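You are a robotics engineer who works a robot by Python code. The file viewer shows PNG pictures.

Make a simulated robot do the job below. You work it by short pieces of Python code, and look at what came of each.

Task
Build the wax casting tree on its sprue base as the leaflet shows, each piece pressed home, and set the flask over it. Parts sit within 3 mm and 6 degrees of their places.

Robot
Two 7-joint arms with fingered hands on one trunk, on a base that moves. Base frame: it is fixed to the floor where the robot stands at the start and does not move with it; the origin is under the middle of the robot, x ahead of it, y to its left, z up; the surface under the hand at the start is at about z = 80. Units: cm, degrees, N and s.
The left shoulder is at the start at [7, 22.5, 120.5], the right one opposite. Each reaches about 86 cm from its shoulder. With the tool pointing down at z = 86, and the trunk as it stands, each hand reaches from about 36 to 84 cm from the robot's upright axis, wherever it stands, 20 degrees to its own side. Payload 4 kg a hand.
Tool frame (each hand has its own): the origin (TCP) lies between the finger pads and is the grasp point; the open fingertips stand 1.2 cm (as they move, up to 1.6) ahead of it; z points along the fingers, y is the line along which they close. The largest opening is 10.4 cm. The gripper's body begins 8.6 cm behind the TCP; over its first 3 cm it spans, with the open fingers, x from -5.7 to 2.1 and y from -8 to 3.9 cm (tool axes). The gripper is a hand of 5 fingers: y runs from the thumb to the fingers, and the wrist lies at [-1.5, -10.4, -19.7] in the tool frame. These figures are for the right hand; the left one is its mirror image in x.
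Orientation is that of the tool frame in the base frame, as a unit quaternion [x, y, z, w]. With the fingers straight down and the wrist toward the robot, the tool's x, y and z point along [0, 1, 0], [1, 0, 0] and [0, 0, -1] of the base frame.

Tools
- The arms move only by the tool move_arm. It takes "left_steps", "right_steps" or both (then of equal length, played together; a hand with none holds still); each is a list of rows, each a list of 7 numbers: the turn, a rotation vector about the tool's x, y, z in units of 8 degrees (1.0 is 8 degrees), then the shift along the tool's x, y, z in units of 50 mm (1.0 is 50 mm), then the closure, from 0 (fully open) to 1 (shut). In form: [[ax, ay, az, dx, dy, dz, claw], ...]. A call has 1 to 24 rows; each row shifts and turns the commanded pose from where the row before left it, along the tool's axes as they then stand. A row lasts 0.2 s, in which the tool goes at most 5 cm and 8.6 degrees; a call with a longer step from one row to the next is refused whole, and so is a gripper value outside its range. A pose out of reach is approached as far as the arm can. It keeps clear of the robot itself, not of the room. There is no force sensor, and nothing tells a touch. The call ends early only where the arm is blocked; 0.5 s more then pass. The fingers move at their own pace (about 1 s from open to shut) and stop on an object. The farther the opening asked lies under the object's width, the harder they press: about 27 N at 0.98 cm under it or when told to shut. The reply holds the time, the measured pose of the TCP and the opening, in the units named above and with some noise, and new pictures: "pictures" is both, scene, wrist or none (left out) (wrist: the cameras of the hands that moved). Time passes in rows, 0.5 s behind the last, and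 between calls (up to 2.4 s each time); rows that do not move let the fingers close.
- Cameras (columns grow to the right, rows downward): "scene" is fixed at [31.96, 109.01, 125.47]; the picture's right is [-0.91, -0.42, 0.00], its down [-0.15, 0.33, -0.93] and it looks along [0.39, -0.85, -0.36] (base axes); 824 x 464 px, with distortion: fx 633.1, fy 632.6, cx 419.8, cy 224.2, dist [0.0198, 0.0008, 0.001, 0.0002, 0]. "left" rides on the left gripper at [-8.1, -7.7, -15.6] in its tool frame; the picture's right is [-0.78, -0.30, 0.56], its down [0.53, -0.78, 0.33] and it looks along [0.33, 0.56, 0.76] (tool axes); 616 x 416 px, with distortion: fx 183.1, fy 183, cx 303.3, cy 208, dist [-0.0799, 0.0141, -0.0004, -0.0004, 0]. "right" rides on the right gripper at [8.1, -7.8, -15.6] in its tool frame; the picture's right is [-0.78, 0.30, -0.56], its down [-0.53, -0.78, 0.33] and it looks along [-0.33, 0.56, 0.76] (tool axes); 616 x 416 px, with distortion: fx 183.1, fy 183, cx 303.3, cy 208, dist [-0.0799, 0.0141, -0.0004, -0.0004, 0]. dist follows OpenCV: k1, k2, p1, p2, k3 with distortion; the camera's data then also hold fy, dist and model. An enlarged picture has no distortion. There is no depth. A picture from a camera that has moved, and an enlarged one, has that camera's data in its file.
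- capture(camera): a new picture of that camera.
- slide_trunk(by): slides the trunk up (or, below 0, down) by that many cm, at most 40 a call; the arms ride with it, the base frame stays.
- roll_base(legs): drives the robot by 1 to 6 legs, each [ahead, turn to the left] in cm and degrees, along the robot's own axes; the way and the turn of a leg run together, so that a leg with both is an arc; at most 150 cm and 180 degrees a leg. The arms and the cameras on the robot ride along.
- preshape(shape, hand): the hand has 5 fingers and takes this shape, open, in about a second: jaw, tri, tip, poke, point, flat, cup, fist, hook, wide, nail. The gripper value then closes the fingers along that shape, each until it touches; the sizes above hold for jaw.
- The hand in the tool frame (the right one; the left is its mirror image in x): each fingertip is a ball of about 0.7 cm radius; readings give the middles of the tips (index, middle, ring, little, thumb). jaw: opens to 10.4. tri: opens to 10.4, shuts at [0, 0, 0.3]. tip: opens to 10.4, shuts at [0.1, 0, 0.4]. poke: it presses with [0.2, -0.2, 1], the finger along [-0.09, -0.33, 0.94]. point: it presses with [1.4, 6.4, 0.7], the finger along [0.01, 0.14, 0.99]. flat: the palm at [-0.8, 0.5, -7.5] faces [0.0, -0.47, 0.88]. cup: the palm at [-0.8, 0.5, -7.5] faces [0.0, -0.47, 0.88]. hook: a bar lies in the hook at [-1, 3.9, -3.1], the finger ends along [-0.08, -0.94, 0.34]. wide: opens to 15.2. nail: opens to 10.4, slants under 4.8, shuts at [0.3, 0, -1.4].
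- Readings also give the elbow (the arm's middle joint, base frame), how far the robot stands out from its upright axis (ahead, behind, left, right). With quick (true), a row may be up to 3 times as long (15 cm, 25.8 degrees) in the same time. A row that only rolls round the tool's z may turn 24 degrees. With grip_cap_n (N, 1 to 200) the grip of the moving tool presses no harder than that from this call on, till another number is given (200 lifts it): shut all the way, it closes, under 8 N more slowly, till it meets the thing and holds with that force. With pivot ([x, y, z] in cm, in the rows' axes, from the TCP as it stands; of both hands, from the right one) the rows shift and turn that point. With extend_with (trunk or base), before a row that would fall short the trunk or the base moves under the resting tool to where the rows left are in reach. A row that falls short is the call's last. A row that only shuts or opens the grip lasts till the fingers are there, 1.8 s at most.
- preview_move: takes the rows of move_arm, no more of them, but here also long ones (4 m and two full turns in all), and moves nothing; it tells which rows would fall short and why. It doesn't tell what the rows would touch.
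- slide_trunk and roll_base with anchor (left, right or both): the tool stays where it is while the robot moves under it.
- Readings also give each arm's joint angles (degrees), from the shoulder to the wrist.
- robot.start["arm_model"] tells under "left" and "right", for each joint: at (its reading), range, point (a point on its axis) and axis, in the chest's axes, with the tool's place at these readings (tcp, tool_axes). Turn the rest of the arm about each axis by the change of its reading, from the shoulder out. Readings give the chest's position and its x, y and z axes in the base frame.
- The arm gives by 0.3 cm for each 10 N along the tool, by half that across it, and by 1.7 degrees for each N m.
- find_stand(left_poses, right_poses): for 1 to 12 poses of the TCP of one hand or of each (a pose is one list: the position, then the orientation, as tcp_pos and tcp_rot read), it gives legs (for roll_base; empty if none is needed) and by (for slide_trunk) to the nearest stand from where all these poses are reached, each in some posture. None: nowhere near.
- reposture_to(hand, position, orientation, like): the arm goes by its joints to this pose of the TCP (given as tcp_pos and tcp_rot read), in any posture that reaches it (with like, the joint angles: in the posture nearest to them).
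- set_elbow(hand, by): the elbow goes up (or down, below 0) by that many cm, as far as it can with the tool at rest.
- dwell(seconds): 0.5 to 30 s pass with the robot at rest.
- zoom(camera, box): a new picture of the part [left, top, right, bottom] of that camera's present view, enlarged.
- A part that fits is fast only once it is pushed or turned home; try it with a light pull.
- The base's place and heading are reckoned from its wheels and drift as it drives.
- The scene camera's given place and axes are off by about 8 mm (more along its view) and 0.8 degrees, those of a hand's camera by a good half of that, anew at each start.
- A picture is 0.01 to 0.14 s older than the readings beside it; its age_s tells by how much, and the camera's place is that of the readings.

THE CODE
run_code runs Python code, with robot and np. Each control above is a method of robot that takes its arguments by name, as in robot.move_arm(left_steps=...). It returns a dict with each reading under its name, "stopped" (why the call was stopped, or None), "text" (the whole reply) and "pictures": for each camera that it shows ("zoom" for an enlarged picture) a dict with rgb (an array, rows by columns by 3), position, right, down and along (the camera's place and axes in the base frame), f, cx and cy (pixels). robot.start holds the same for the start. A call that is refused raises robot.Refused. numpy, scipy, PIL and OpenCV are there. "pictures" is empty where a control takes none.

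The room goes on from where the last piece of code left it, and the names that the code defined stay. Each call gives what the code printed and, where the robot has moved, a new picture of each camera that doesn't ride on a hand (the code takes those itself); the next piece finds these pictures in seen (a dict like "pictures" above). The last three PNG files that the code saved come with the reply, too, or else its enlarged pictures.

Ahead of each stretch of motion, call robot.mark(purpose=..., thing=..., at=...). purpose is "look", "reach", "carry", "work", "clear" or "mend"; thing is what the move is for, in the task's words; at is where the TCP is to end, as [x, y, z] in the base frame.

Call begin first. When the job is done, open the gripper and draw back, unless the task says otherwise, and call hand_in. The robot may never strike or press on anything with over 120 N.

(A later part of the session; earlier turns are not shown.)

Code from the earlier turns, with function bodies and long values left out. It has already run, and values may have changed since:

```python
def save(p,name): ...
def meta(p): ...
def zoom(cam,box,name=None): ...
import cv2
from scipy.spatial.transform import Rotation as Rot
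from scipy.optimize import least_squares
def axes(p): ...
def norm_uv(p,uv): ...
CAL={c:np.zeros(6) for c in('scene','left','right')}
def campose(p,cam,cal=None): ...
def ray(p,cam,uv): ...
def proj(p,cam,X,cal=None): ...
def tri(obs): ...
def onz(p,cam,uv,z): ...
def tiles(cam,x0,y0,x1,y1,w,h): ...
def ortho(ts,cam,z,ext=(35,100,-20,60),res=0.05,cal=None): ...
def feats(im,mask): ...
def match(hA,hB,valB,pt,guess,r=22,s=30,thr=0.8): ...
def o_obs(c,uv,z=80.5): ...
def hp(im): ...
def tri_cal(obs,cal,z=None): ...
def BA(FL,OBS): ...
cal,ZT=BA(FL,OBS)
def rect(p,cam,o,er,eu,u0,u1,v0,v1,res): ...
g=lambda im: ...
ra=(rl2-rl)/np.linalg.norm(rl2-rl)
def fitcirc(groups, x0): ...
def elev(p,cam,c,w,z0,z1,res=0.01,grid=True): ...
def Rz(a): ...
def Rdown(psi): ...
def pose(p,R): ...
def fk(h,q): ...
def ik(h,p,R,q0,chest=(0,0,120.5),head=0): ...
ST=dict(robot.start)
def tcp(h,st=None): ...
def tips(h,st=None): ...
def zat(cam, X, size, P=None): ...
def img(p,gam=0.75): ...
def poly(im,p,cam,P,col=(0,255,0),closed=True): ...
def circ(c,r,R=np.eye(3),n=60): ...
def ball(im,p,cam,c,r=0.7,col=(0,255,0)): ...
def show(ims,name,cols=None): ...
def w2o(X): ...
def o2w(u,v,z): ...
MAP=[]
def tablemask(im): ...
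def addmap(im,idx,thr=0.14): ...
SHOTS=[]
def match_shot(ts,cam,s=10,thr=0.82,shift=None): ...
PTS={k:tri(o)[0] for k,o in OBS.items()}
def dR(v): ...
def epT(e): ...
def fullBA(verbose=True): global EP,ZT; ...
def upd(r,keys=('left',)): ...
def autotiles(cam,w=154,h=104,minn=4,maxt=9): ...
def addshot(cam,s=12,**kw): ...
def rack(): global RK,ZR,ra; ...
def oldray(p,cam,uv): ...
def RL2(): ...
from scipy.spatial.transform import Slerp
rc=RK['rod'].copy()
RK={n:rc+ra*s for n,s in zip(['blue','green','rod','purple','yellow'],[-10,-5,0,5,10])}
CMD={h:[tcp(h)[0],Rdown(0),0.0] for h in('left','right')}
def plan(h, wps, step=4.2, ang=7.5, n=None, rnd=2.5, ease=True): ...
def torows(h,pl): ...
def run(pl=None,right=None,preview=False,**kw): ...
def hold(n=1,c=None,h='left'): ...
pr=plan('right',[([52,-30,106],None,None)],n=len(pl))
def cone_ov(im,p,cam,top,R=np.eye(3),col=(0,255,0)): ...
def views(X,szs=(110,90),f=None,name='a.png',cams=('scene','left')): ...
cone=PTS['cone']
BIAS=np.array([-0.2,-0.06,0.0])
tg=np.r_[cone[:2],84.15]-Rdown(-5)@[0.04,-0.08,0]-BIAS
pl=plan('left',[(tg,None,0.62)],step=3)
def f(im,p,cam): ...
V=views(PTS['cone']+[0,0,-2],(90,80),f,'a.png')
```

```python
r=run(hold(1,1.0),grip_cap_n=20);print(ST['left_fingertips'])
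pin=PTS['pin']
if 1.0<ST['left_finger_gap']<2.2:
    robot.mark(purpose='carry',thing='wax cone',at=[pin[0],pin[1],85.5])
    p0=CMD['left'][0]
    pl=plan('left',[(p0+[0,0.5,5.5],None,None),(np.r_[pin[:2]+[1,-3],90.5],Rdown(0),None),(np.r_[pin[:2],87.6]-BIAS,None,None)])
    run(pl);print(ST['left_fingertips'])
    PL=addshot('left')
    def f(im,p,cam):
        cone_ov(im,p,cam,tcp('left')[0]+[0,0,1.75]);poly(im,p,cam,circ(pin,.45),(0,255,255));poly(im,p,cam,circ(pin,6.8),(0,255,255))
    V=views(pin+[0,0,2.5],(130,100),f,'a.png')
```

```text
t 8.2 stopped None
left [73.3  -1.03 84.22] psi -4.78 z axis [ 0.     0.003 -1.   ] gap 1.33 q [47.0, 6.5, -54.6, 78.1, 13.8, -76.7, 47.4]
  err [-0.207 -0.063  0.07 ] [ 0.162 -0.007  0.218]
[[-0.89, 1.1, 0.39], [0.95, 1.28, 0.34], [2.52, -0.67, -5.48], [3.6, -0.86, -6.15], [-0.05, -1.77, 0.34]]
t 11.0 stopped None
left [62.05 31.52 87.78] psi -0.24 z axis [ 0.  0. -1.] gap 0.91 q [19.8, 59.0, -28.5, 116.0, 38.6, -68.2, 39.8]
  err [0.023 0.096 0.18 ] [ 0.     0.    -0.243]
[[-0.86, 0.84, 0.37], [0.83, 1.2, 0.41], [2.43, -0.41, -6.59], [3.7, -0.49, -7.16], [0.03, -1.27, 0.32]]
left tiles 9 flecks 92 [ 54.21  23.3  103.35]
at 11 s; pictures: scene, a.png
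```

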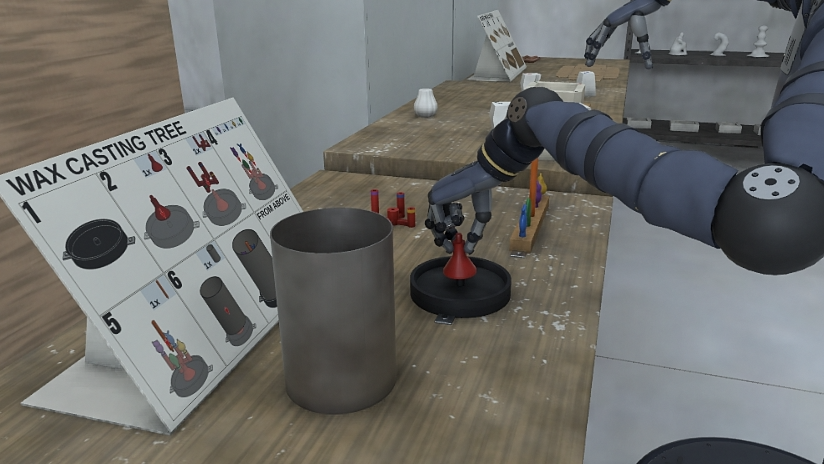

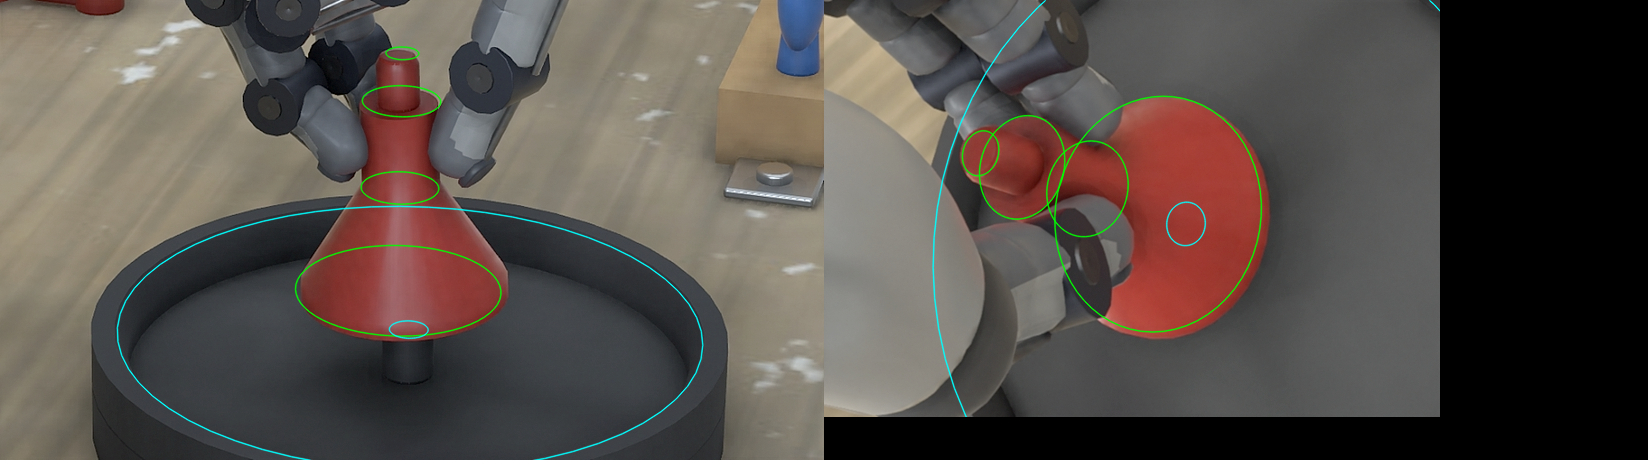

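```python
fullBA()
pin=PTS['pin'];print('pin',pin)
def sd_poly(q,V):
    V=np.array(V,float);d=np.full(q.shape[:-1],1e9);s=np.ones(q.shape[:-1])
    for i in range(len(V)):
        a,b=V[i],V[i-1];e=b-a;w=q-a;t=np.clip((w@e)/(e@e),0,1);d=np.minimum(d,((w-t[...,None]*e)**2).sum(-1))
        c1=q[...,1]>=a[1];c2=q[...,1]<b[1];c3=e[0]*w[...,1]>e[1]*w[...,0]
        s=np.where((c1&c2&c3)|(~c1&~c2&~c3),-s,s)
    return s*np.sqrt(d)
def rev(prof):
    V=list(prof)+[(-r,h) for r,h in prof[::-1]]
    return lambda Q: sd_poly(np.stack([np.hypot(Q[...,0],Q[...,1]),Q[...,2]],-1),V)
def cmask(p,col):
    hsv=cv2.cvtColor(cv2.GaussianBlur(np.asarray(p['rgb']).astype(np.uint8),(0,0),0.8),cv2.COLOR_RGB2HSV).astype(int);h,s,v=hsv[...,0]*2,hsv[...,1],hsv[...,2]
    return {'red':((h<14)|(h>340))&(s>95)&(v>25),'green':(h>95)&(h<165)&(s>85)&(v>25),'blue':(h>205)&(h<240)&(s>120)&(v>45),'purple':(h>255)&(h<310)&(s>70)&(v>25),
            'yellow':(h>40)&(h<65)&(s>135)&(v>50),'orange':(h>13)&(h<33)&(s>150)&(v>60)}[col]
def edgepts(p,cols,n=250,minarea=400):
    m=np.zeros(p['rgb'].shape[:2],bool)
    for c in cols: m|=cmask(p,c)
    m=cv2.morphologyEx(m.astype(np.uint8),cv2.MORPH_CLOSE,np.ones((3,3)));m=cv2.morphologyEx(m,cv2.MORPH_OPEN,np.ones((3,3)))
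    cs,_=cv2.findContours(cv2.resize(m,None,fx=2,fy=2,interpolation=cv2.INTER_NEAREST),cv2.RETR_LIST,cv2.CHAIN_APPROX_NONE)
    pts=np.vstack([c[:,0] for c in cs if cv2.contourArea(c)>4*minarea])/2-0.25
    hh,w=m.shape;pts=pts[(pts[:,0]>2)&(pts[:,0]<w-3)&(pts[:,1]>2)&(pts[:,1]<hh-3)]
    return pts[::max(1,len(pts)//n)]
def rays(p,cam,pts):
    o,M=campose(p,cam);d=np.c_[(pts[:,0]-p['cx'])/p['f'],(pts[:,1]-p['cy'])/p['f'],np.ones(len(pts))]@M.T
    return o,d/np.linalg.norm(d,axis=1)[:,None]
def silh(sdf,X,R,o,d,cen,rad):
    oo=(o-X)@R;dd=d@R;t0=(cen-oo)@dd.T;ts=np.linspace(-rad,rad,int(rad*2/0.12))
    v=sdf(oo+(t0[:,None]+ts)[...,None]*dd[:,None]);t1=t0+ts[v.argmin(1)];ts=np.linspace(-.12,.12,25)
    return sdf(oo+(t1[:,None]+ts)[...,None]*dd[:,None]).min(1)
def fitpose(sdf,V,cols,X0,R0=np.eye(3),cen=(0,0,2),rad=5,sig=(.5,.5,.5,5,5,1e-3),name='a.png',gate=0.45,extra=None,n=400,draw=None,pivot=None):
    cen=np.array(cen,float);D=[];pv=cen if pivot is None else np.array(pivot,float)
    for key,p in V.items():
        cam=key.rstrip('0123456789');pts=edgepts(p,cols,n);o,d=rays(p,cam,pts);k=np.abs(silh(sdf,X0,R0,o,d,cen,rad))<gate;D.append((p,cam,pts[k],o,d[k]))
    def un(x): R=dR(x[3:6])@R0;return X0+x[:3]+R0@pv-R@pv,R
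    x=np.zeros(6)
    for sc in(0.15,0.06,0.03):
        def f(x):
            X,R=un(x);e=np.concatenate([silh(sdf,X,R,o,d,cen,rad) for _,_,_,o,d in D])/sc
            r=[np.sign(e)*np.sqrt(np.log1p(e*e))*0.5,x/np.array(sig)]
            if extra: r.append(extra(X,R))
            return np.concatenate(r)
        so=least_squares(f,x,diff_step=None,x_scale=[.1,.1,.1,1,1,1],max_nfev=15,jac=lambda x:np.array([(f(x+h*np.eye(6)[i])-f(x-h*np.eye(6)[i]))/(2*h) for i,h in enumerate([.004]*3+[.08]*3)]).T);x=so.x
    X,R=un(x);ims=[]
    for p,cam,pts,o,d in D:
        e=silh(sdf,X,R,o,d,cen,rad);im=img(p);print(' ',cam,len(e),'inliers',int((abs(e)<.05).sum()),'median',round(float(np.median(e[abs(e)<.1])),3) if (abs(e)<.1).any() else None)
        for uv,ee in zip(pts,e): cv2.circle(im,(int(round(uv[0])),int(round(uv[1]))),1,(0,255,0) if abs(ee)<.04 else((255,255,0) if ee>0 else(0,150,255)),-1)
        if draw: draw(im,p,cam,X,R)
        ims.append(im)
    if name: show(ims,name,2)
    print(' X',X,'rot',np.degrees(Rot.from_matrix(R).as_rotvec()),'sd',np.sqrt(np.diag(np.linalg.inv(so.jac.T@so.jac))));return X,R
CONE=rev([(2.39,0),(2.39,0.38),(0.89,2.6),(0.89,4.8),(0.495,4.8),(0.495,5.75),(0.37,5.97)])
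V=views(pin+[0,0,3.5],(110,85),None,'a.png')
Xc,Rc=fitpose(CONE,V,['red'],tcp('left')[0]+[0,0,-4.25],cen=(0,0,3))
def camtcp(P,h='left'):
    M0=np.array([[-0.7769,-0.2951,0.5562],[0.5337,-0.7774,0.333],[0.3341,0.5556,0.7614]]).T;u,s,vt=np.linalg.svd(M0);M0=u@vt
    R=axes(P)@M0.T;return np.array(P['position'])-R@[-8.1,-7.7,-15.6],R
print(camtcp(V['left']),CMD['left'][0])
```

```text
cost 225.1 2506 ZT 79.979 EP [-0.097 -0.129 -0.01 ]
scene [ 0.75   1.058 -0.012 -0.944 -0.968  0.037] 
left [-0.192 -0.243 -0.301 -0.091 -0.209  0.23 ] [0.053 0.052 0.052 0.049 0.043 0.056] 
right [ 0.384  0.326  0.22  -0.228  0.067 -0.008] [0.054 0.049 0.061 0.059 0.057 0.066] sdZ 0.057 sd pin [0.06  0.065 0.061]
last shot d [-0.074  0.035 -0.021 -0.042 -0.036  0.055]
pin [61.836 31.333 82.532]
  scene 428 inliers 350 median 0.002
  left 378 inliers 315 median 0.015
 X [61.895 31.444 83.498] rot [-1.659  2.343 -0.   ] sd [0.005 0.006 0.006 0.148 0.106 0.001]
(array([61.968, 31.331, 87.743]), array([[ 0.006,  1.   ,  0.001],
       [ 1.   , -0.006, -0.001],
       [-0.001,  0.001, -1.   ]])) [62.027 31.424 87.6  ]
at 11 s; pictures: a.png
```

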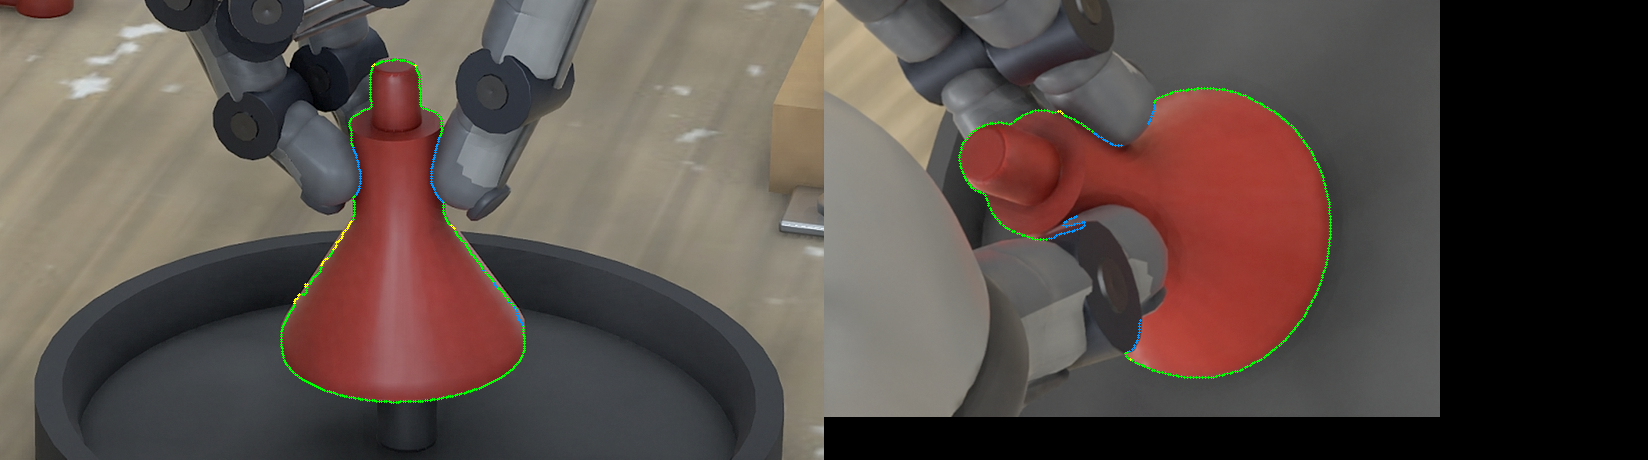

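```python
DC={}
def campose(p,cam,cal=None):
    c=(CAL if cal is None else cal)[cam]+DC.get((cam,)+tuple(np.round(p['position'],3))+tuple(np.round(p['along'],4)),0);M=axes(p)
    return np.array(p['position'],float)+M@c[:3], M@Rot.from_rotvec(np.radians(c[3:])).as_matrix()
def locate(cam='left',keep=False):
    P,ts=autotiles(cam);key=(cam,)+tuple(np.round(P['position'],3))+tuple(np.round(P['along'],4));DC.pop(key,None)
    fl=match_shot(ts,cam,s=10);ids=list(fl);X=np.array([MAP[i]['X'] for i in ids]);d=np.c_[np.array([fl[i] for i in ids]),np.ones(len(ids))];d/=np.linalg.norm(d,axis=1)[:,None];M0=axes(P);pos=np.array(P['position'])
    def f(x):
        c=CAL[cam]+x;e=np.cross((X-pos-M0@c[:3])@(M0@dR(c[3:])),d)/0.02
        return np.r_[(e/(1+(e**2).sum(1)[:,None]/6)**0.42).ravel(),x/([.08]*3+[.1]*3)]
    so=least_squares(f,np.zeros(6));DC[key]=so.x;print('locate',len(ids),so.x,'rms',round(float(np.sqrt(np.mean(so.fun[:-6]**2))*0.02),3))
    if keep: SHOTS.append(dict(cam=cam,ep=1,pos=pos,M=M0,fl=fl,pt={},known=[],d=so.x.copy()))
    return P
def truetcp(P,h='left'):
    o,M=campose(P,h);c=CAL[h];Mn=M@dR(c[3:]).T;on=o-Mn@c[:3]
    return camtcp({'position':on,'right':Mn[:,0],'down':Mn[:,1],'along':Mn[:,2]})
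PL=locate()
Xc,Rc=fitpose(CONE,V,['red'],Xc,cen=(0,0,3),name=None)
print(truetcp(PL)[0])
def f(im,p,cam):
    for r_ in(6.82,7.38): poly(im,p,cam,circ(np.r_[pin[:2],82.53],r_,n=120),(0,255,255))
    poly(im,p,cam,circ(np.r_[pin[:2],81.33],.59),(0,255,255))
pa=zat('scene',pin,115);pb=zat('left',pin+[0,-4,0],110);pc=zat('left',pin+[-5,0,0],110)
ims=[]
for p,c in((pa,'scene'),(pb,'left'),(pc,'left')): im=img(p,0.6);f(im,p,c);ims.append(im)
show(ims,'a.png',2)
```

```text
locate 94 [-0.078  0.034 -0.021 -0.043 -0.029  0.054] rms 0.009
  scene 428 inliers 354 median 0.001
  left 392 inliers 317 median 0.014
 X [61.864 31.537 83.545] rot [-1.592  2.367 -0.   ] sd [0.005 0.006 0.006 0.15  0.106 0.001]
[61.944 31.421 87.796]
at 11 s; pictures: a.png
```

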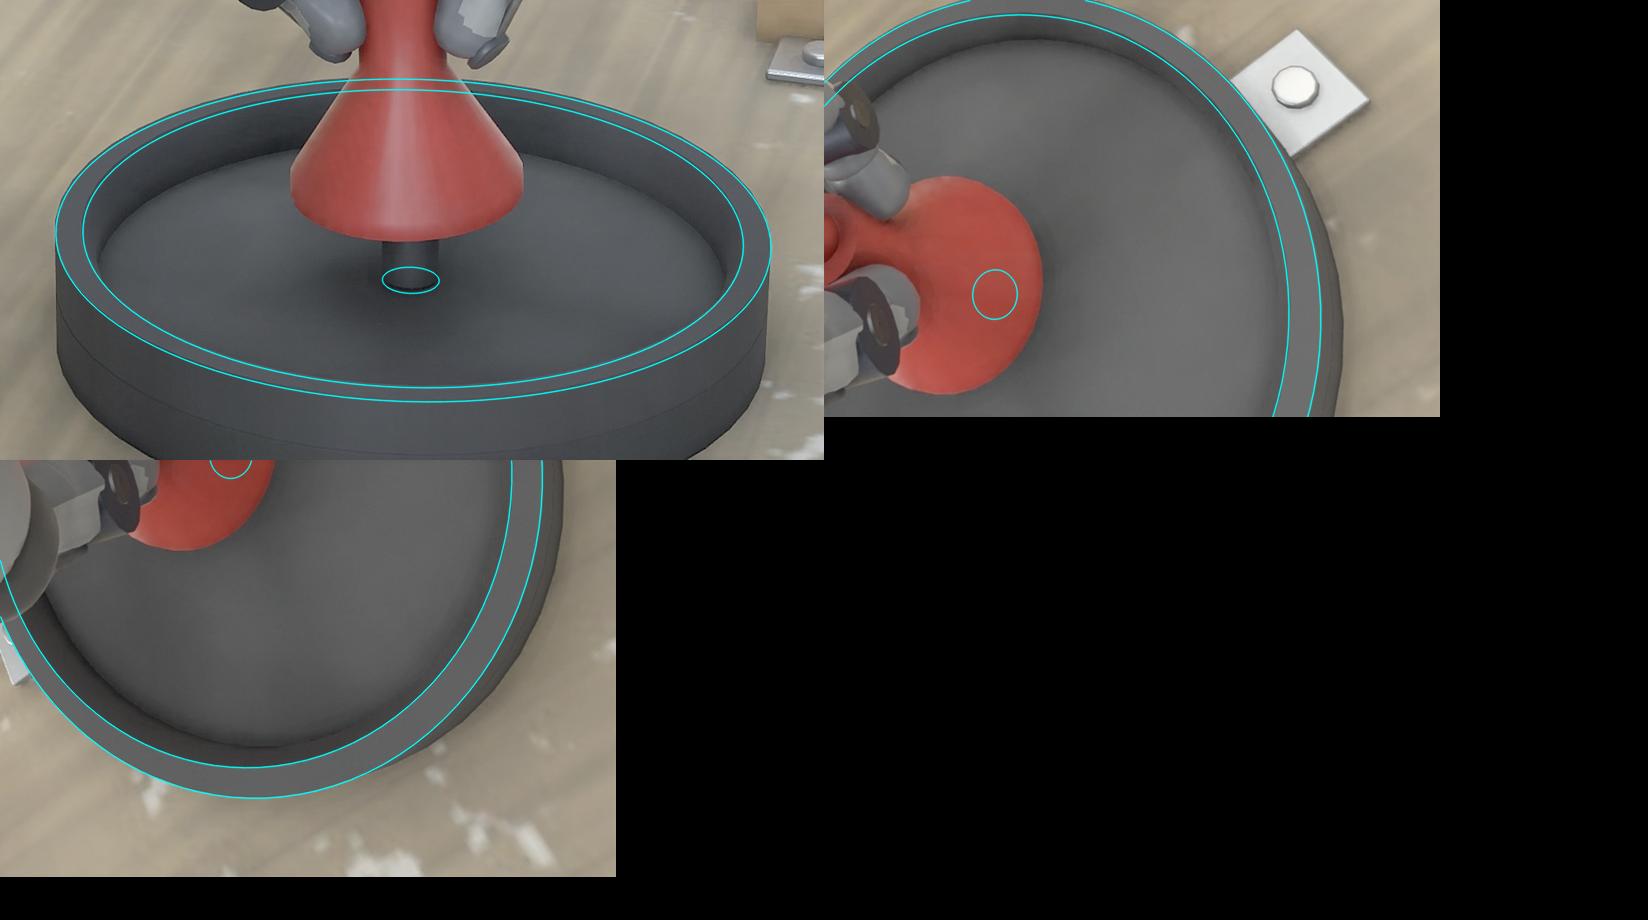

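```python
def objgoal(X,R,Xt,Rt=np.eye(3),h='left',base=None):
    p,Q,_=base or CMD[h];D=Rt@R.T;return np.array(Xt)+D@(p-X),D@Q
ZF=81.39
g1=objgoal(Xc,Rc,np.r_[pin[:2],82.85]);g2=objgoal(Xc,Rc,np.r_[pin[:2],ZF+0.05])
def line(a,b,n,c=None):
    sl=Slerp([0,1],Rot.from_matrix([a[1],b[1]]))
    return [(a[0]+(b[0]-a[0])*t,sl(t).as_matrix(),CMD['left'][2] if c is None else c) for t in np.linspace(0,1,n+1)[1:]]
pl=line(CMD['left'],g1,2)+line(g1,g2,5)
run(pl);print(ST['left_fingertips'])
PL=locate();print(truetcp(PL)[0],CMD['left'][0])
V=views(pin+[0,0,1.8],(110,85),None,'a.png')
Xc,Rc=fitpose(CONE,V,['red'],np.r_[pin[:2],81.6],cen=(0,0,3))
```

```text
t 12.6 stopped None
left [61.86 31.1  85.7 ] psi -0.36 z axis [ 0.041  0.027 -0.999] gap 1.09 q [16.5, 57.8, -29.7, 116.4, 31.6, -65.3, 41.9]
  err [ 0.028 -0.007  0.207] [-0.046  0.022 -0.325]
[[-0.86, 0.84, 0.37], [0.85, 1.15, 0.33], [2.43, -0.41, -6.59], [3.7, -0.49, -7.16], [-0.02, -1.28, 0.26]]
locate 86 [ 0.015  0.038 -0.049  0.006 -0.027 -0.071] rms 0.01
[61.737 31.009 85.694] [61.832 31.107 85.493]
  scene 421 inliers 347 median 0.003
  left 382 inliers 310 median 0.008
 X [61.822 31.305 81.502] rot [ 0.549 -0.24  -0.   ] sd [0.004 0.006 0.006 0.143 0.098 0.001]
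at 13 s; pictures: scene, a.png
```

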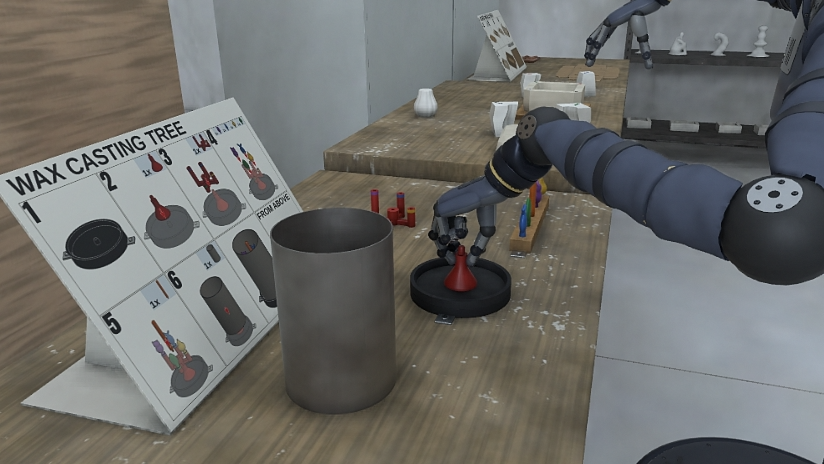

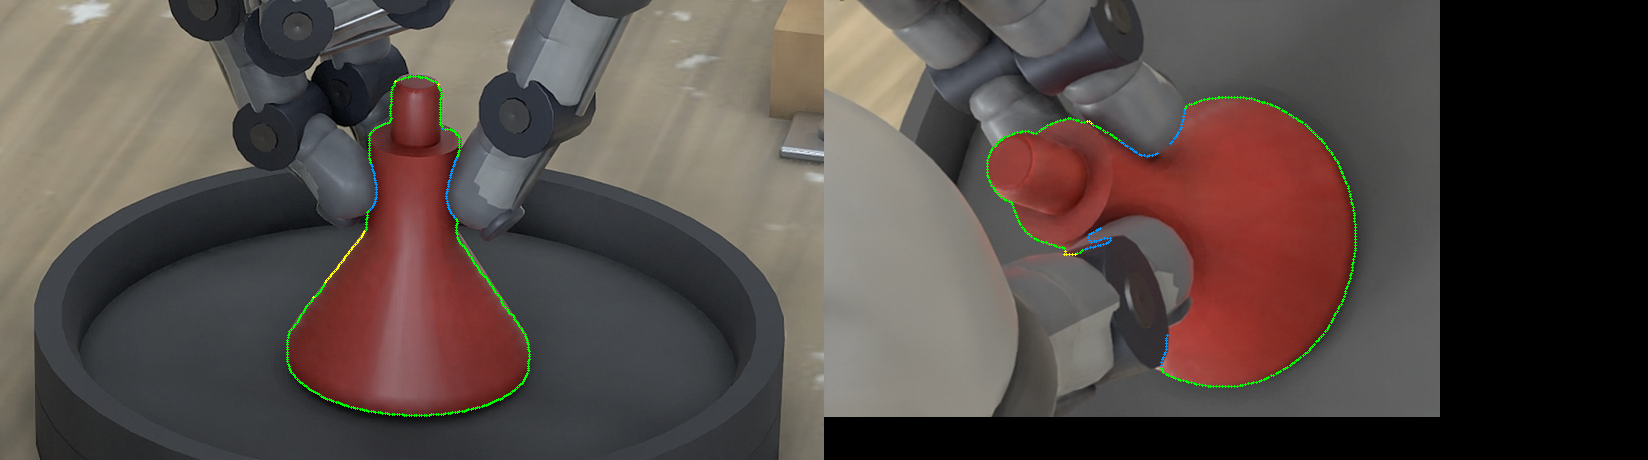

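```python
robot.mark(purpose='work',thing='wax cone',at=[pin[0],pin[1],85.0])
def dz(d,n,c=None):
    a=CMD['left'];return line(a,(a[0]+[0,0,d],a[1]),n,c)
z0=CMD['left'][0].copy()
run(dz(-0.75,3));print(ST['left_fingertips'])
PL=locate();print(truetcp(PL)[0],CMD['left'][0])
V=views(pin+[0,0,1.8],(110,85),None,'a.png')
Xc,Rc=fitpose(CONE,V,['red'],np.r_[pin[:2],81.4],cen=(0,0,3))
```

```text
t 13.3 stopped None
left [61.72 31.11 85.55] psi -0.28 z axis [ 0.045  0.028 -0.999] gap 1.08 q [16.2, 57.6, -29.8, 116.0, 31.0, -64.7, 42.0]
  err [-0.112  0.003  0.807] [ 0.034 -0.224 -0.246]
[[-0.94, 0.8, 0.32], [0.95, 1.31, 0.32], [2.43, -0.41, -6.59], [3.7, -0.49, -7.16], [-0.02, -1.28, 0.26]]
locate 87 [ 0.087  0.045 -0.093  0.115 -0.122 -0.069] rms 0.01
[61.762 31.038 85.493] [61.832 31.107 84.743]
  scene 421 inliers 349 median 0.005
  left 332 inliers 272 median 0.008
 X [61.862 31.294 81.377] rot [-0.344  0.016  0.   ] sd [0.005 0.006 0.006 0.153 0.107 0.001]
at 13 s; pictures: scene, a.png
```

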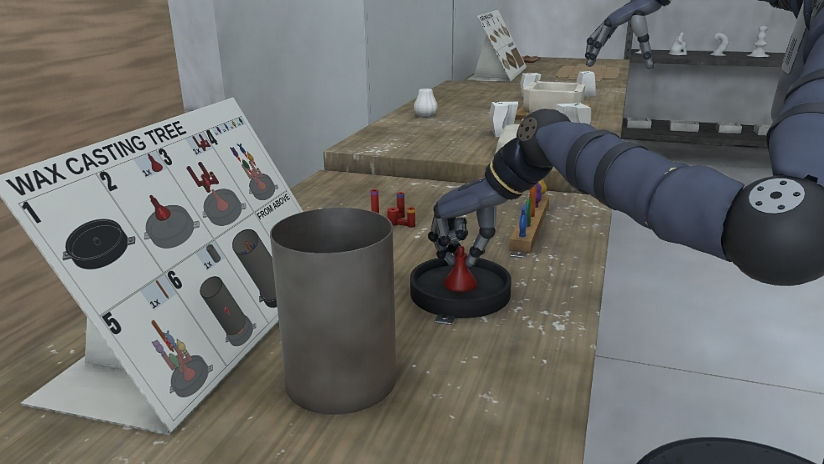

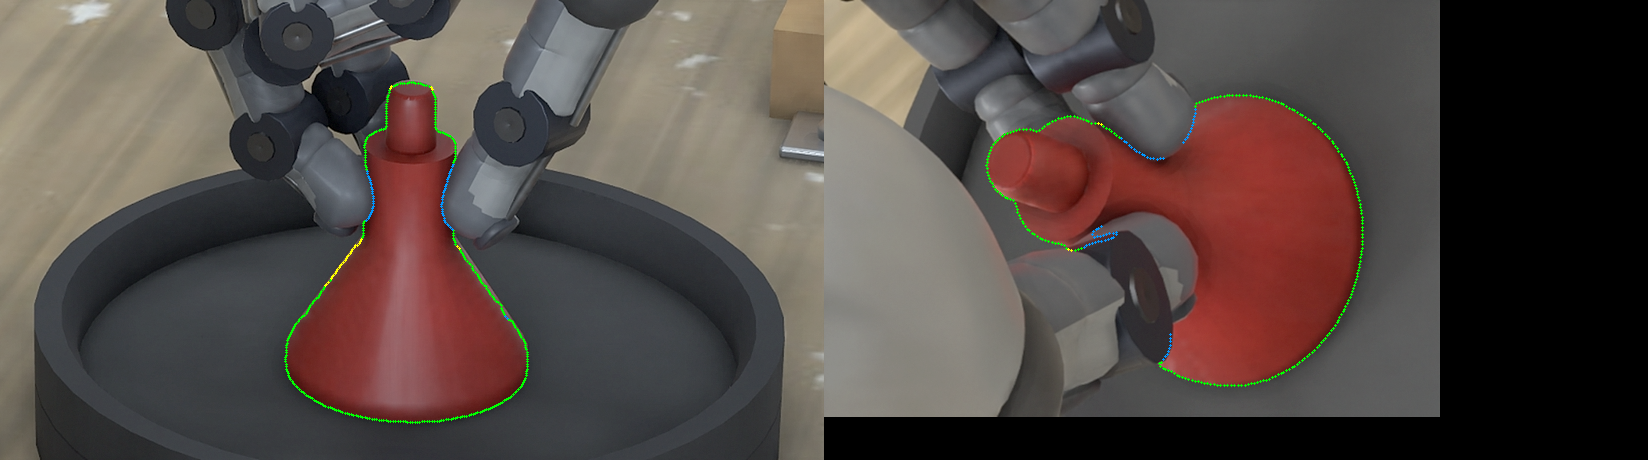

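```python
run(dz(0.78,3));print(ST['left_fingertips'])
PL=locate();print(truetcp(PL)[0],CMD['left'][0])
V=views(pin+[0,0,1.8],(110,85),None,'a.png')
Xc,Rc=fitpose(CONE,V,['red'],np.r_[pin[:2],81.4],cen=(0,0,3))
```

```text
t 14.4 stopped None
left [61.83 31.07 85.58] psi -0.35 z axis [ 0.038  0.027 -0.999] gap 1.09 q [16.6, 57.7, -29.7, 116.2, 31.7, -65.3, 41.8]
  err [-0.002 -0.037  0.057] [-0.046  0.184 -0.323]
[[-0.94, 0.8, 0.32], [0.95, 1.31, 0.32], [2.43, -0.41, -6.59], [3.7, -0.49, -7.16], [-0.02, -1.28, 0.26]]
locate 72 [-0.081 -0.06  -0.096  0.087 -0.005 -0.058] rms 0.01
[61.774 31.042 85.566] [61.832 31.107 85.523]
  scene 420 inliers 344 median 0.005
  left 380 inliers 311 median 0.008
 X [61.861 31.296 81.378] rot [-0.37   0.069  0.   ] sd [0.005 0.006 0.006 0.146 0.104 0.001]
at 14 s; pictures: scene, a.png
```

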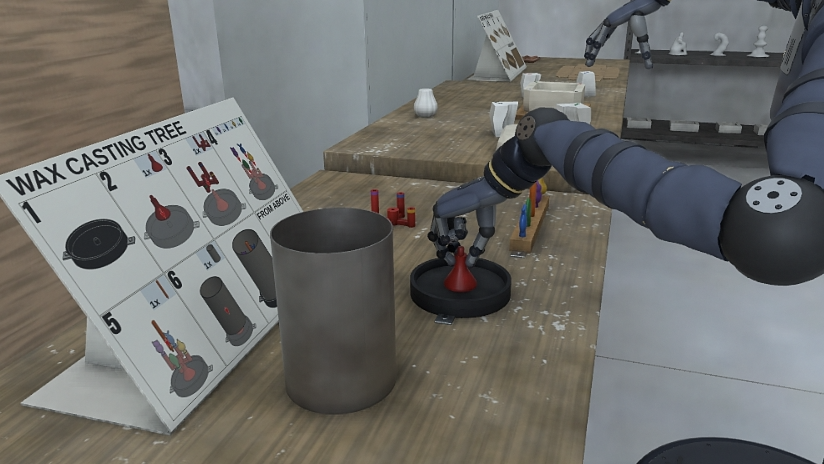

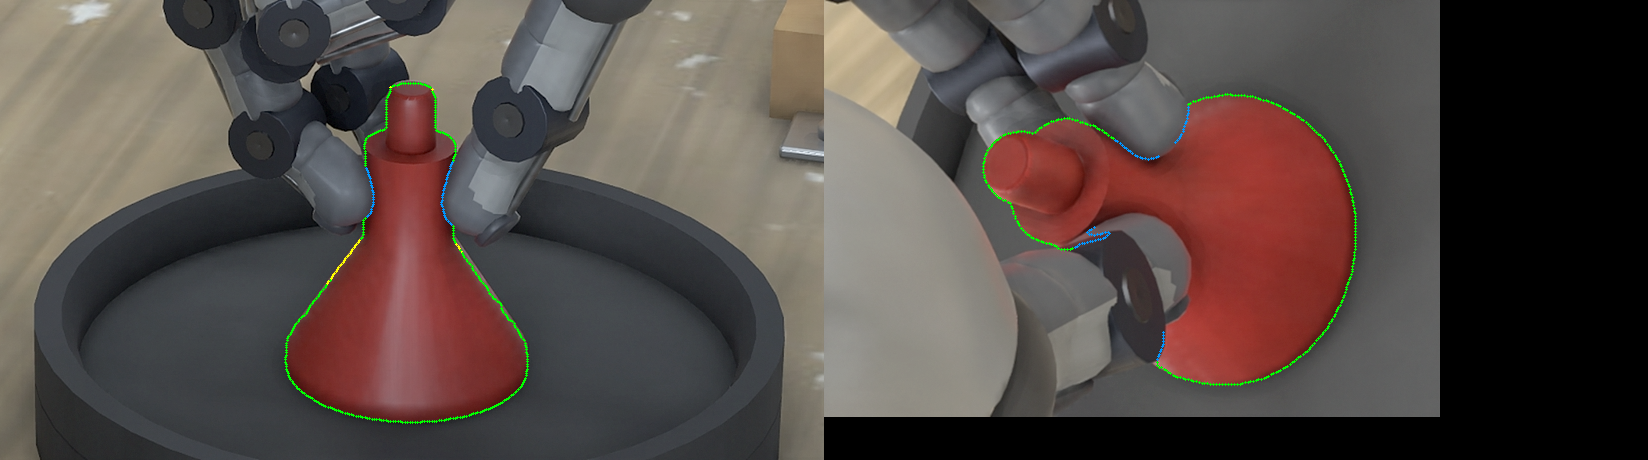

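```python
CONEX=Xc.copy()
def cyl(Q,c,r,h0,h1):
    a=np.hypot(Q[...,0]-c[0],Q[...,1]-c[1])-r;b=np.maximum(h0-Q[...,2],Q[...,2]-h1)
    return np.minimum(np.maximum(a,b),0)+np.hypot(np.maximum(a,0),np.maximum(b,0))
def box(Q,c,hs,rr=0.1):
    q=np.abs(Q-c)-np.array(hs)+rr;return np.linalg.norm(np.maximum(q,0),axis=-1)+np.minimum(q.max(-1),0)-rr
for k in('hp','hb','hy','hg'):
    d=PTS[k]-PTS['hc'];print(k,round(np.hypot(*d[:2]),3),round(np.degrees(np.arctan2(d[1],d[0])),2),round(PTS[k][2]-ZT,3))
print(PTS['hc']-[0,0,ZT])
# hub frame: x toward purple, y toward green
POST={'purple':(3.71,0,6.06),'blue':(0,-3.71,4.76),'yellow':(-3.71,0,3.46),'green':(0,3.71,2.16)}
def HUB(Q):
    d=cyl(Q,(0,0),1.09,0,2.77)
    for x,y,h in POST.values(): d=np.minimum(d,cyl(Q,(x,y),0.70,0,h))
    return np.minimum(d,np.minimum(box(Q,(0,0,.55),(3.4,.47,.55)),box(Q,(0,0,.55),(.47,3.4,.55))))
HC=['red','purple','blue','yellow','green']
hubX=np.r_[PTS['hc'][:2],ZT]
Vh={'scene':zat('scene',hubX+[0,0,3],110),'left':zat('left',hubX+[0,0,3],70)}
Xh,Rh=fitpose(HUB,Vh,HC,hubX,Rz(3.85),cen=(0,0,2.5),rad=6,sig=(.5,.5,.5,1,1,5),n=600)
qL=np.array(ST['left_joint angles'])
q,e=ik('left',hubX+[0,0,2.6],Rdown(3.9),qL,(11.3,0,120.5));print('pick',np.round(q),round(e,2),np.round(fk('left',q)[2][3]+(11.3,0,120.5)))
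for up in(8,12,16,20):
    q0=q.copy();ch=(11.3,0,120.5+up)
    for t in np.linspace(0,1,8): q0,e=ik('left',(1-t)*(hubX+[0,0,2.6+up])+t*np.r_[pin[:2],88.8],Rdown(3.9+93.6*t),q0,ch)
    print(up,np.round(q0),round(e,2),np.round(fk('left',q0)[2][3]+ch))
```

```text
hp 3.71 4.04 6.078
hb 3.703 -86.03 4.778
hy 3.703 -176.17 3.478
hg 3.713 93.95 2.154
[83.763 10.95   2.779]
  scene 584 inliers 448 median 0.012
  left 555 inliers 422 median 0.006
 X [83.758 10.98  80.016] rot [0.079 0.093 4.114] sd [0.007 0.007 0.007 0.136 0.119 0.084]
pick [ 53.   8. -45.  54.  18. -63.  38.] 0.0 [ 45.  26. 102.]
8 [  22.    1.   -5.   91.  -37. -115.   86.] 0.0 [32. 23. 99.]
12 [  22.   12.  -17.   86.  -19. -115.  101.] 0.0 [ 32.  29. 103.]
16 [  23.   16.  -25.   80.  -11. -110.  110.] 0.0 [ 32.  31. 108.]
20 [  23.   15.  -26.   73.  -11. -104.  113.] 0.0 [ 32.  30. 112.]
at 14 s; pictures: a.png
```

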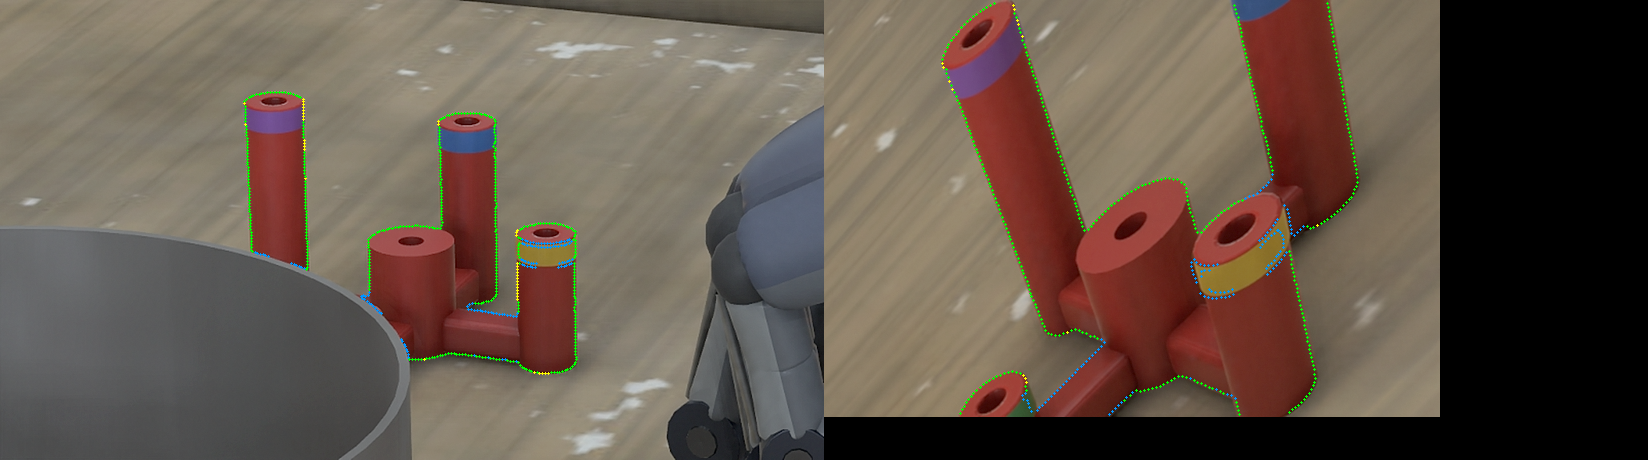

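```python
robot.mark(purpose='clear',thing='wax cone',at=[61.8,31.1,91.5])
p0=CMD['left'][0].copy()
run(hold(1,0.62)+plan('left',[(p0+[0,0,0.01],None,0.62),(p0+[0.3,-0.3,5.0],None,0.5)],n=2,ease=False)) if False else None
Rg=Rdown(4.05);BIAS=np.array([-0.2,-0.1,0.03]);tg=np.r_[Xh[:2],82.6]-Rg@[0.05,0.0,0]-BIAS
first=hold(2,0.62);CMD['left'][2]=0.62
pl=first+plan('left',[(p0+[0.3,-0.3,6.5],None,0.5),(tg+[-1.5,1.5,9],Rg,0.0),(tg+[0,0,6],None,None),(tg,None,None)],rnd=2)
run(pl,preview=True)
robot.mark(purpose='reach',thing='wax hub with four branches',at=tg.tolist())
run(pl);print(ST['left_fingertips'])
PL=locate(keep=True);print(truetcp(PL)[0],CMD['left'][0])
def f(im,p,cam):
    for t in tips('left')[[0,1,4]]: ball(im,p,cam,t,0.66,(255,255,0))
V=views(Xh+[0,0,3],(120,150),f,'a.png')
pt,Rt=truetcp(PL)
print('posts in tool',[(k,(Xh+Rh@[x,y,2.3]-pt)@Rt) for k,(x,y,h) in POST.items()])
```

```text
14 every row is in reach
left fingertips at the last pose, as now bent (base frame): [[84.8, 10.1, 82.4], [85.0, 11.9, 82.4], [83.3, 13.4, 89.3], [83.1, 14.6, 89.8], [82.6, 10.9, 82.5]]
t 18.7 stopped None
left [83.96 10.8  82.67] psi 3.81 z axis [ 0.003  0.    -1.   ] gap 9.78 q [54.2, 8.2, -46.5, 52.8, 18.5, -62.0, 38.0]
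  err [-0.002 -0.23   0.1  ] [ 0.006 -0.162 -0.24 ]
[[-0.91, 5.61, 0.35], [0.81, 5.86, 0.41], [2.45, -0.72, -5.47], [3.69, -0.74, -6.17], [0.1, -5.91, 0.2]]
locate 23 [ 0.07  -0.042 -0.037  0.003  0.003  0.031] rms 0.005
[83.901 10.79  82.661] [83.962 11.03  82.57 ]
posts in tool [('purple', array([0.222, 3.582, 0.364])), ('blue', array([-3.514, -0.101,  0.355])), ('yellow', array([ 0.169, -3.838,  0.324])), ('green', array([ 3.906, -0.154,  0.332]))]
at 21 s; pictures: scene, a.png
```

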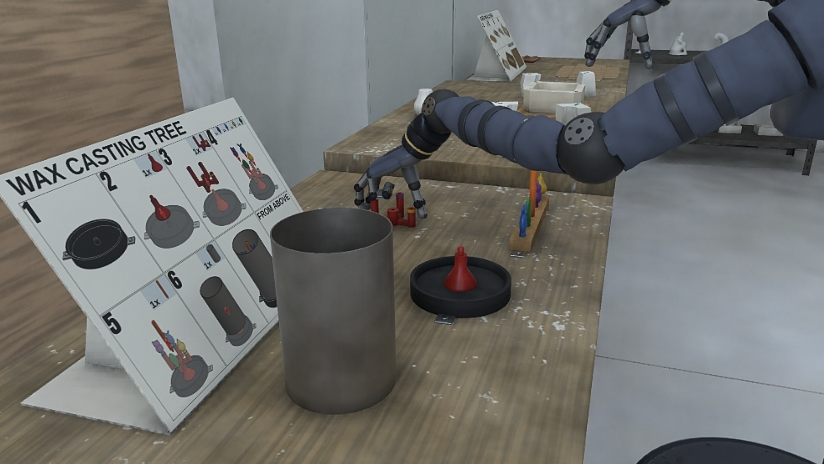

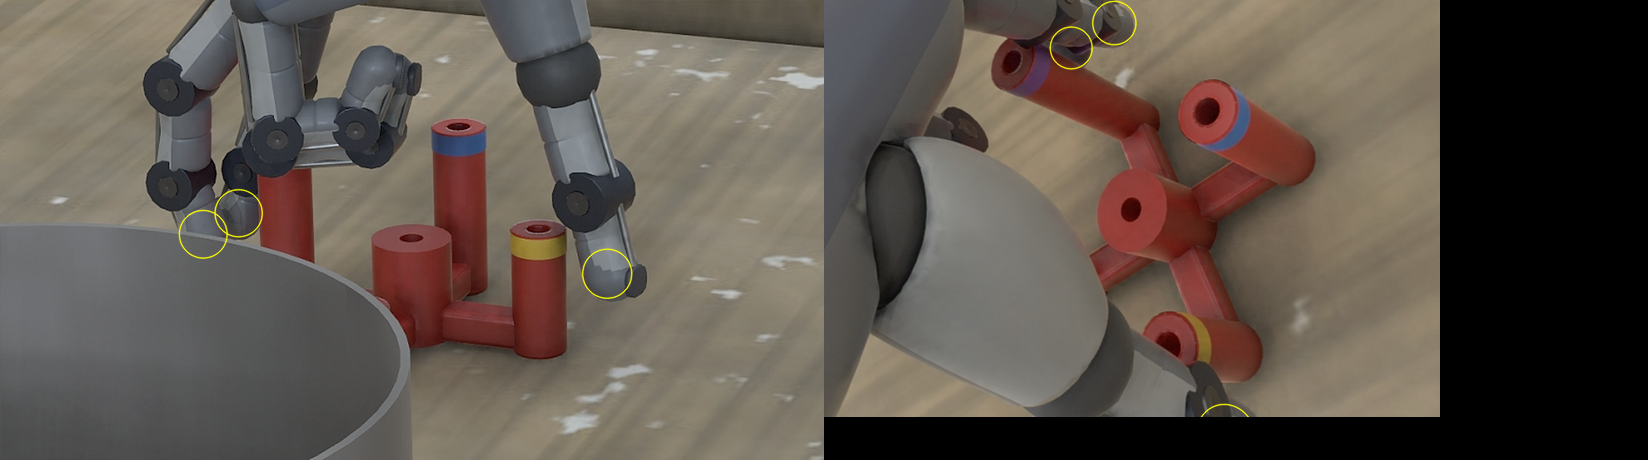

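```python
a=CMD['left'];g1=(a[0]+a[1]@[0.17,-0.2,-0.1],a[1])
run([(g1[0],g1[1],0.03),(g1[0],g1[1],0.08),(g1[0],g1[1],1.0),(g1[0],g1[1],1.0),(g1[0],g1[1],1.0)],grip_cap_n=20);print(ST['left_fingertips'])
PL=locate();pt,Rt=truetcp(PL);print(pt,CMD['left'][0])
V=views(Xh+[0,0,3],(120,150),f,'b.png')
Xh,Rh=fitpose(HUB,V,HC,Xh,Rh,cen=(0,0,2.5),rad=6,sig=(.5,.5,.5,5,5,5),n=600)
print('posts in tool',[(k,(Xh+Rh@[x,y,2.3]-pt)@Rt) for k,(x,y,h) in POST.items()])
```

```text
t 25.1 stopped None
left [83.75 10.93 82.82] psi 3.81 z axis [ 0.003  0.    -1.   ] gap 7.46 q [53.9, 8.8, -46.4, 54.0, 18.6, -62.5, 38.1]
  err [-0.    -0.255  0.15 ] [ 0.006 -0.162 -0.24 ]
[[-0.79, 3.06, 0.4], [1.04, 5.22, 0.33], [2.59, -0.73, -6.04], [3.52, -0.81, -6.58], [-0.11, -4.33, 0.39]]
locate 29 [ 0.098 -0.01  -0.039  0.078 -0.027 -0.075] rms 0.004
[83.722 11.019 82.753] [83.75  11.185 82.67 ]
  scene 361 inliers 179 median 0.002
  left 535 inliers 279 median -0.012
 X [84.272 11.111 80.008] rot [-0.426 -0.078 10.555] sd [0.007 0.007 0.009 0.187 0.16  0.116]
posts in tool [('purple', array([0.515, 4.234, 0.455])), ('blue', array([-3.609,  0.991,  0.425])), ('yellow', array([-0.367, -3.134,  0.438])), ('green', array([3.758, 0.109, 0.468]))]
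at 25 s; pictures: scene, b.png, a.png
```

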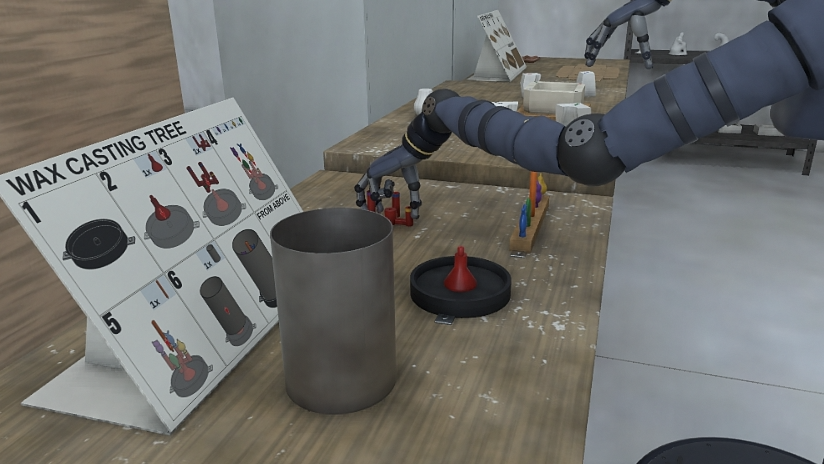

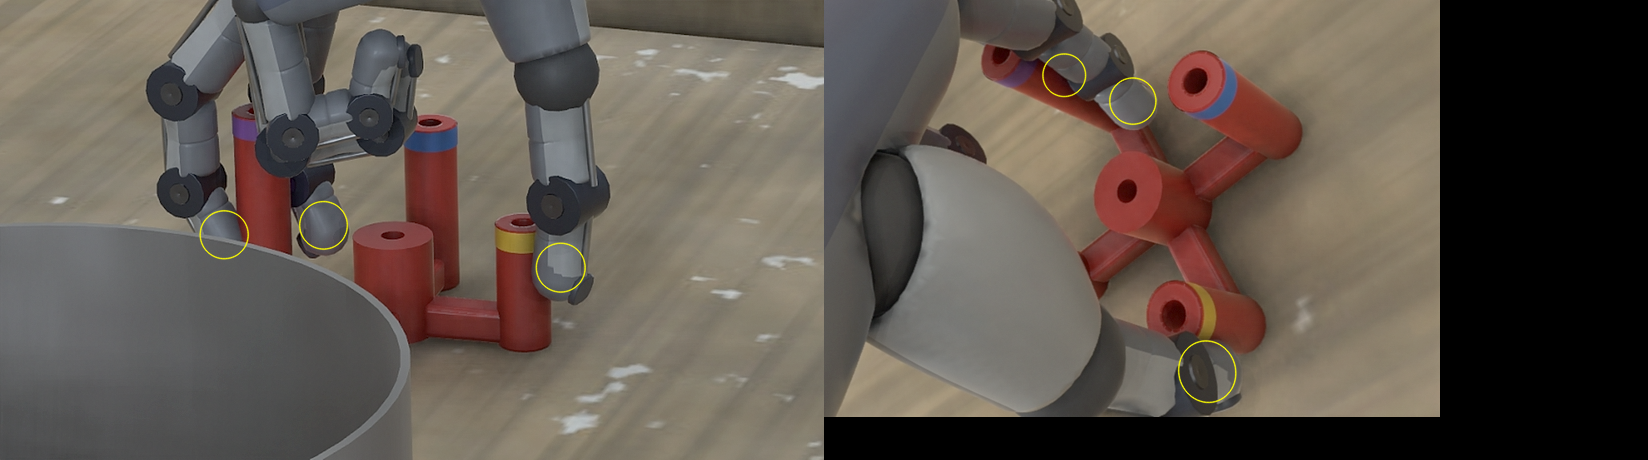

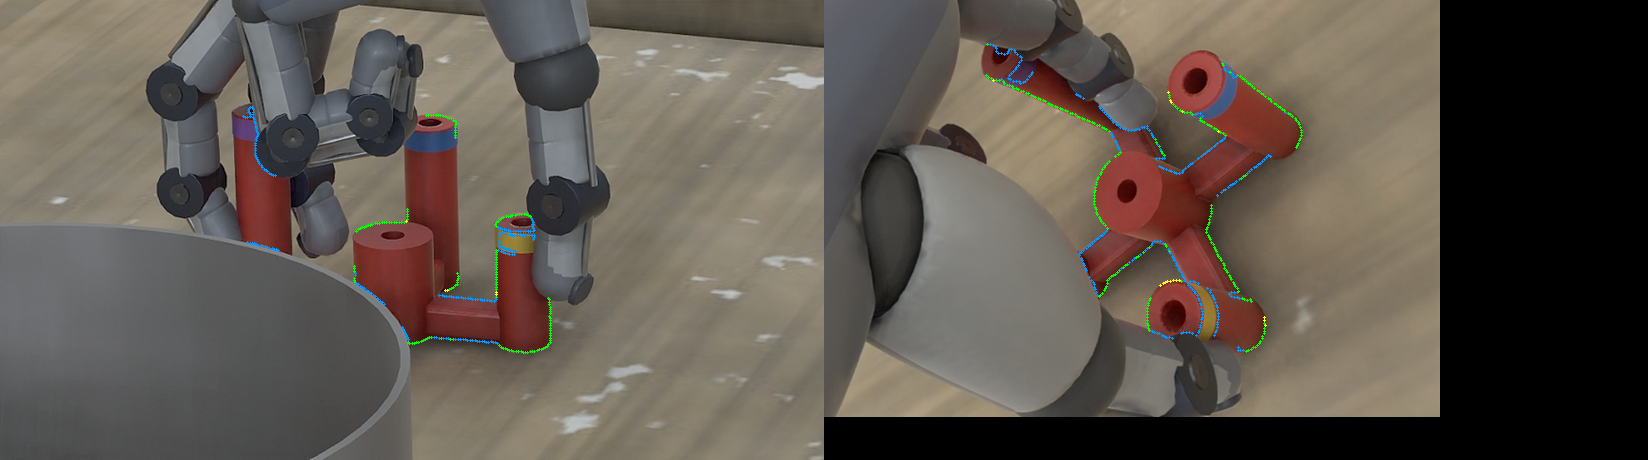

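```python
robot.mark(purpose='carry',thing='wax hub with four branches',at=[CONEX[0],CONEX[1],88.9])
inhand=((Xh-pt)@Rt,Rt.T@Rh)
r=upd(robot.slide_trunk(by=17),('left','right'));print(ST['left_fingertips'],ST['chest position'],ST['trunk travel left (down, up)'])
up=ST['chest position'][2]-120.5;print(up)
for h in CMD: CMD[h][0]=CMD[h][0]+[0,0,17]
Xh=Xh+[0,0,17]
YAW=97.55
gl=objgoal(Xh,Rh,np.r_[CONEX[:2],88.6],Rz(YAW));print(gl[0])
gl=(gl[0],Rdown(np.degrees(np.arctan2(gl[1][1,1],gl[1][0,1]))))
pl=plan('left',[(gl[0]+[1,-1,3.5],gl[1],None),(gl[0],None,None)],step=3.2,ang=7)
run(pl,preview=True)
V=views(Xh+[0,0,3],(120,150),f,'b.png')
```

```text
t 27.7 stopped None
left [83.68 11.   99.62] psi 3.81 z axis [ 0.001 -0.001 -1.   ] gap 7.18 q [54.1, 9.1, -47.6, 53.9, 19.3, -62.1, 38.7]
right [ 52.06 -29.84 122.98] psi 0.0 z axis [ 0.  0. -1.] gap 10.38 q [68.1, 85.3, -54.4, 140.3, -110.8, 78.6, -124.4]
[[-0.79, 3.06, 0.4], [0.86, 5.18, 0.42], [2.47, -0.52, -6.49], [3.71, -0.64, -7.16], [0.02, -4.32, 0.44]] [11.21, -0.04, 137.6] [-87.0, 7.0]
17.099999999999994
[61.779 30.783 91.264]
16 every row is in reach
left fingertips at the last pose, as now bent (base frame): [[62.6, 33.7, 90.9], [60.8, 35.9, 90.9], [59.3, 30.2, 97.8], [58.1, 30.0, 98.4], [61.9, 26.4, 90.9]]
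at 28 s; pictures: scene, b.png
```

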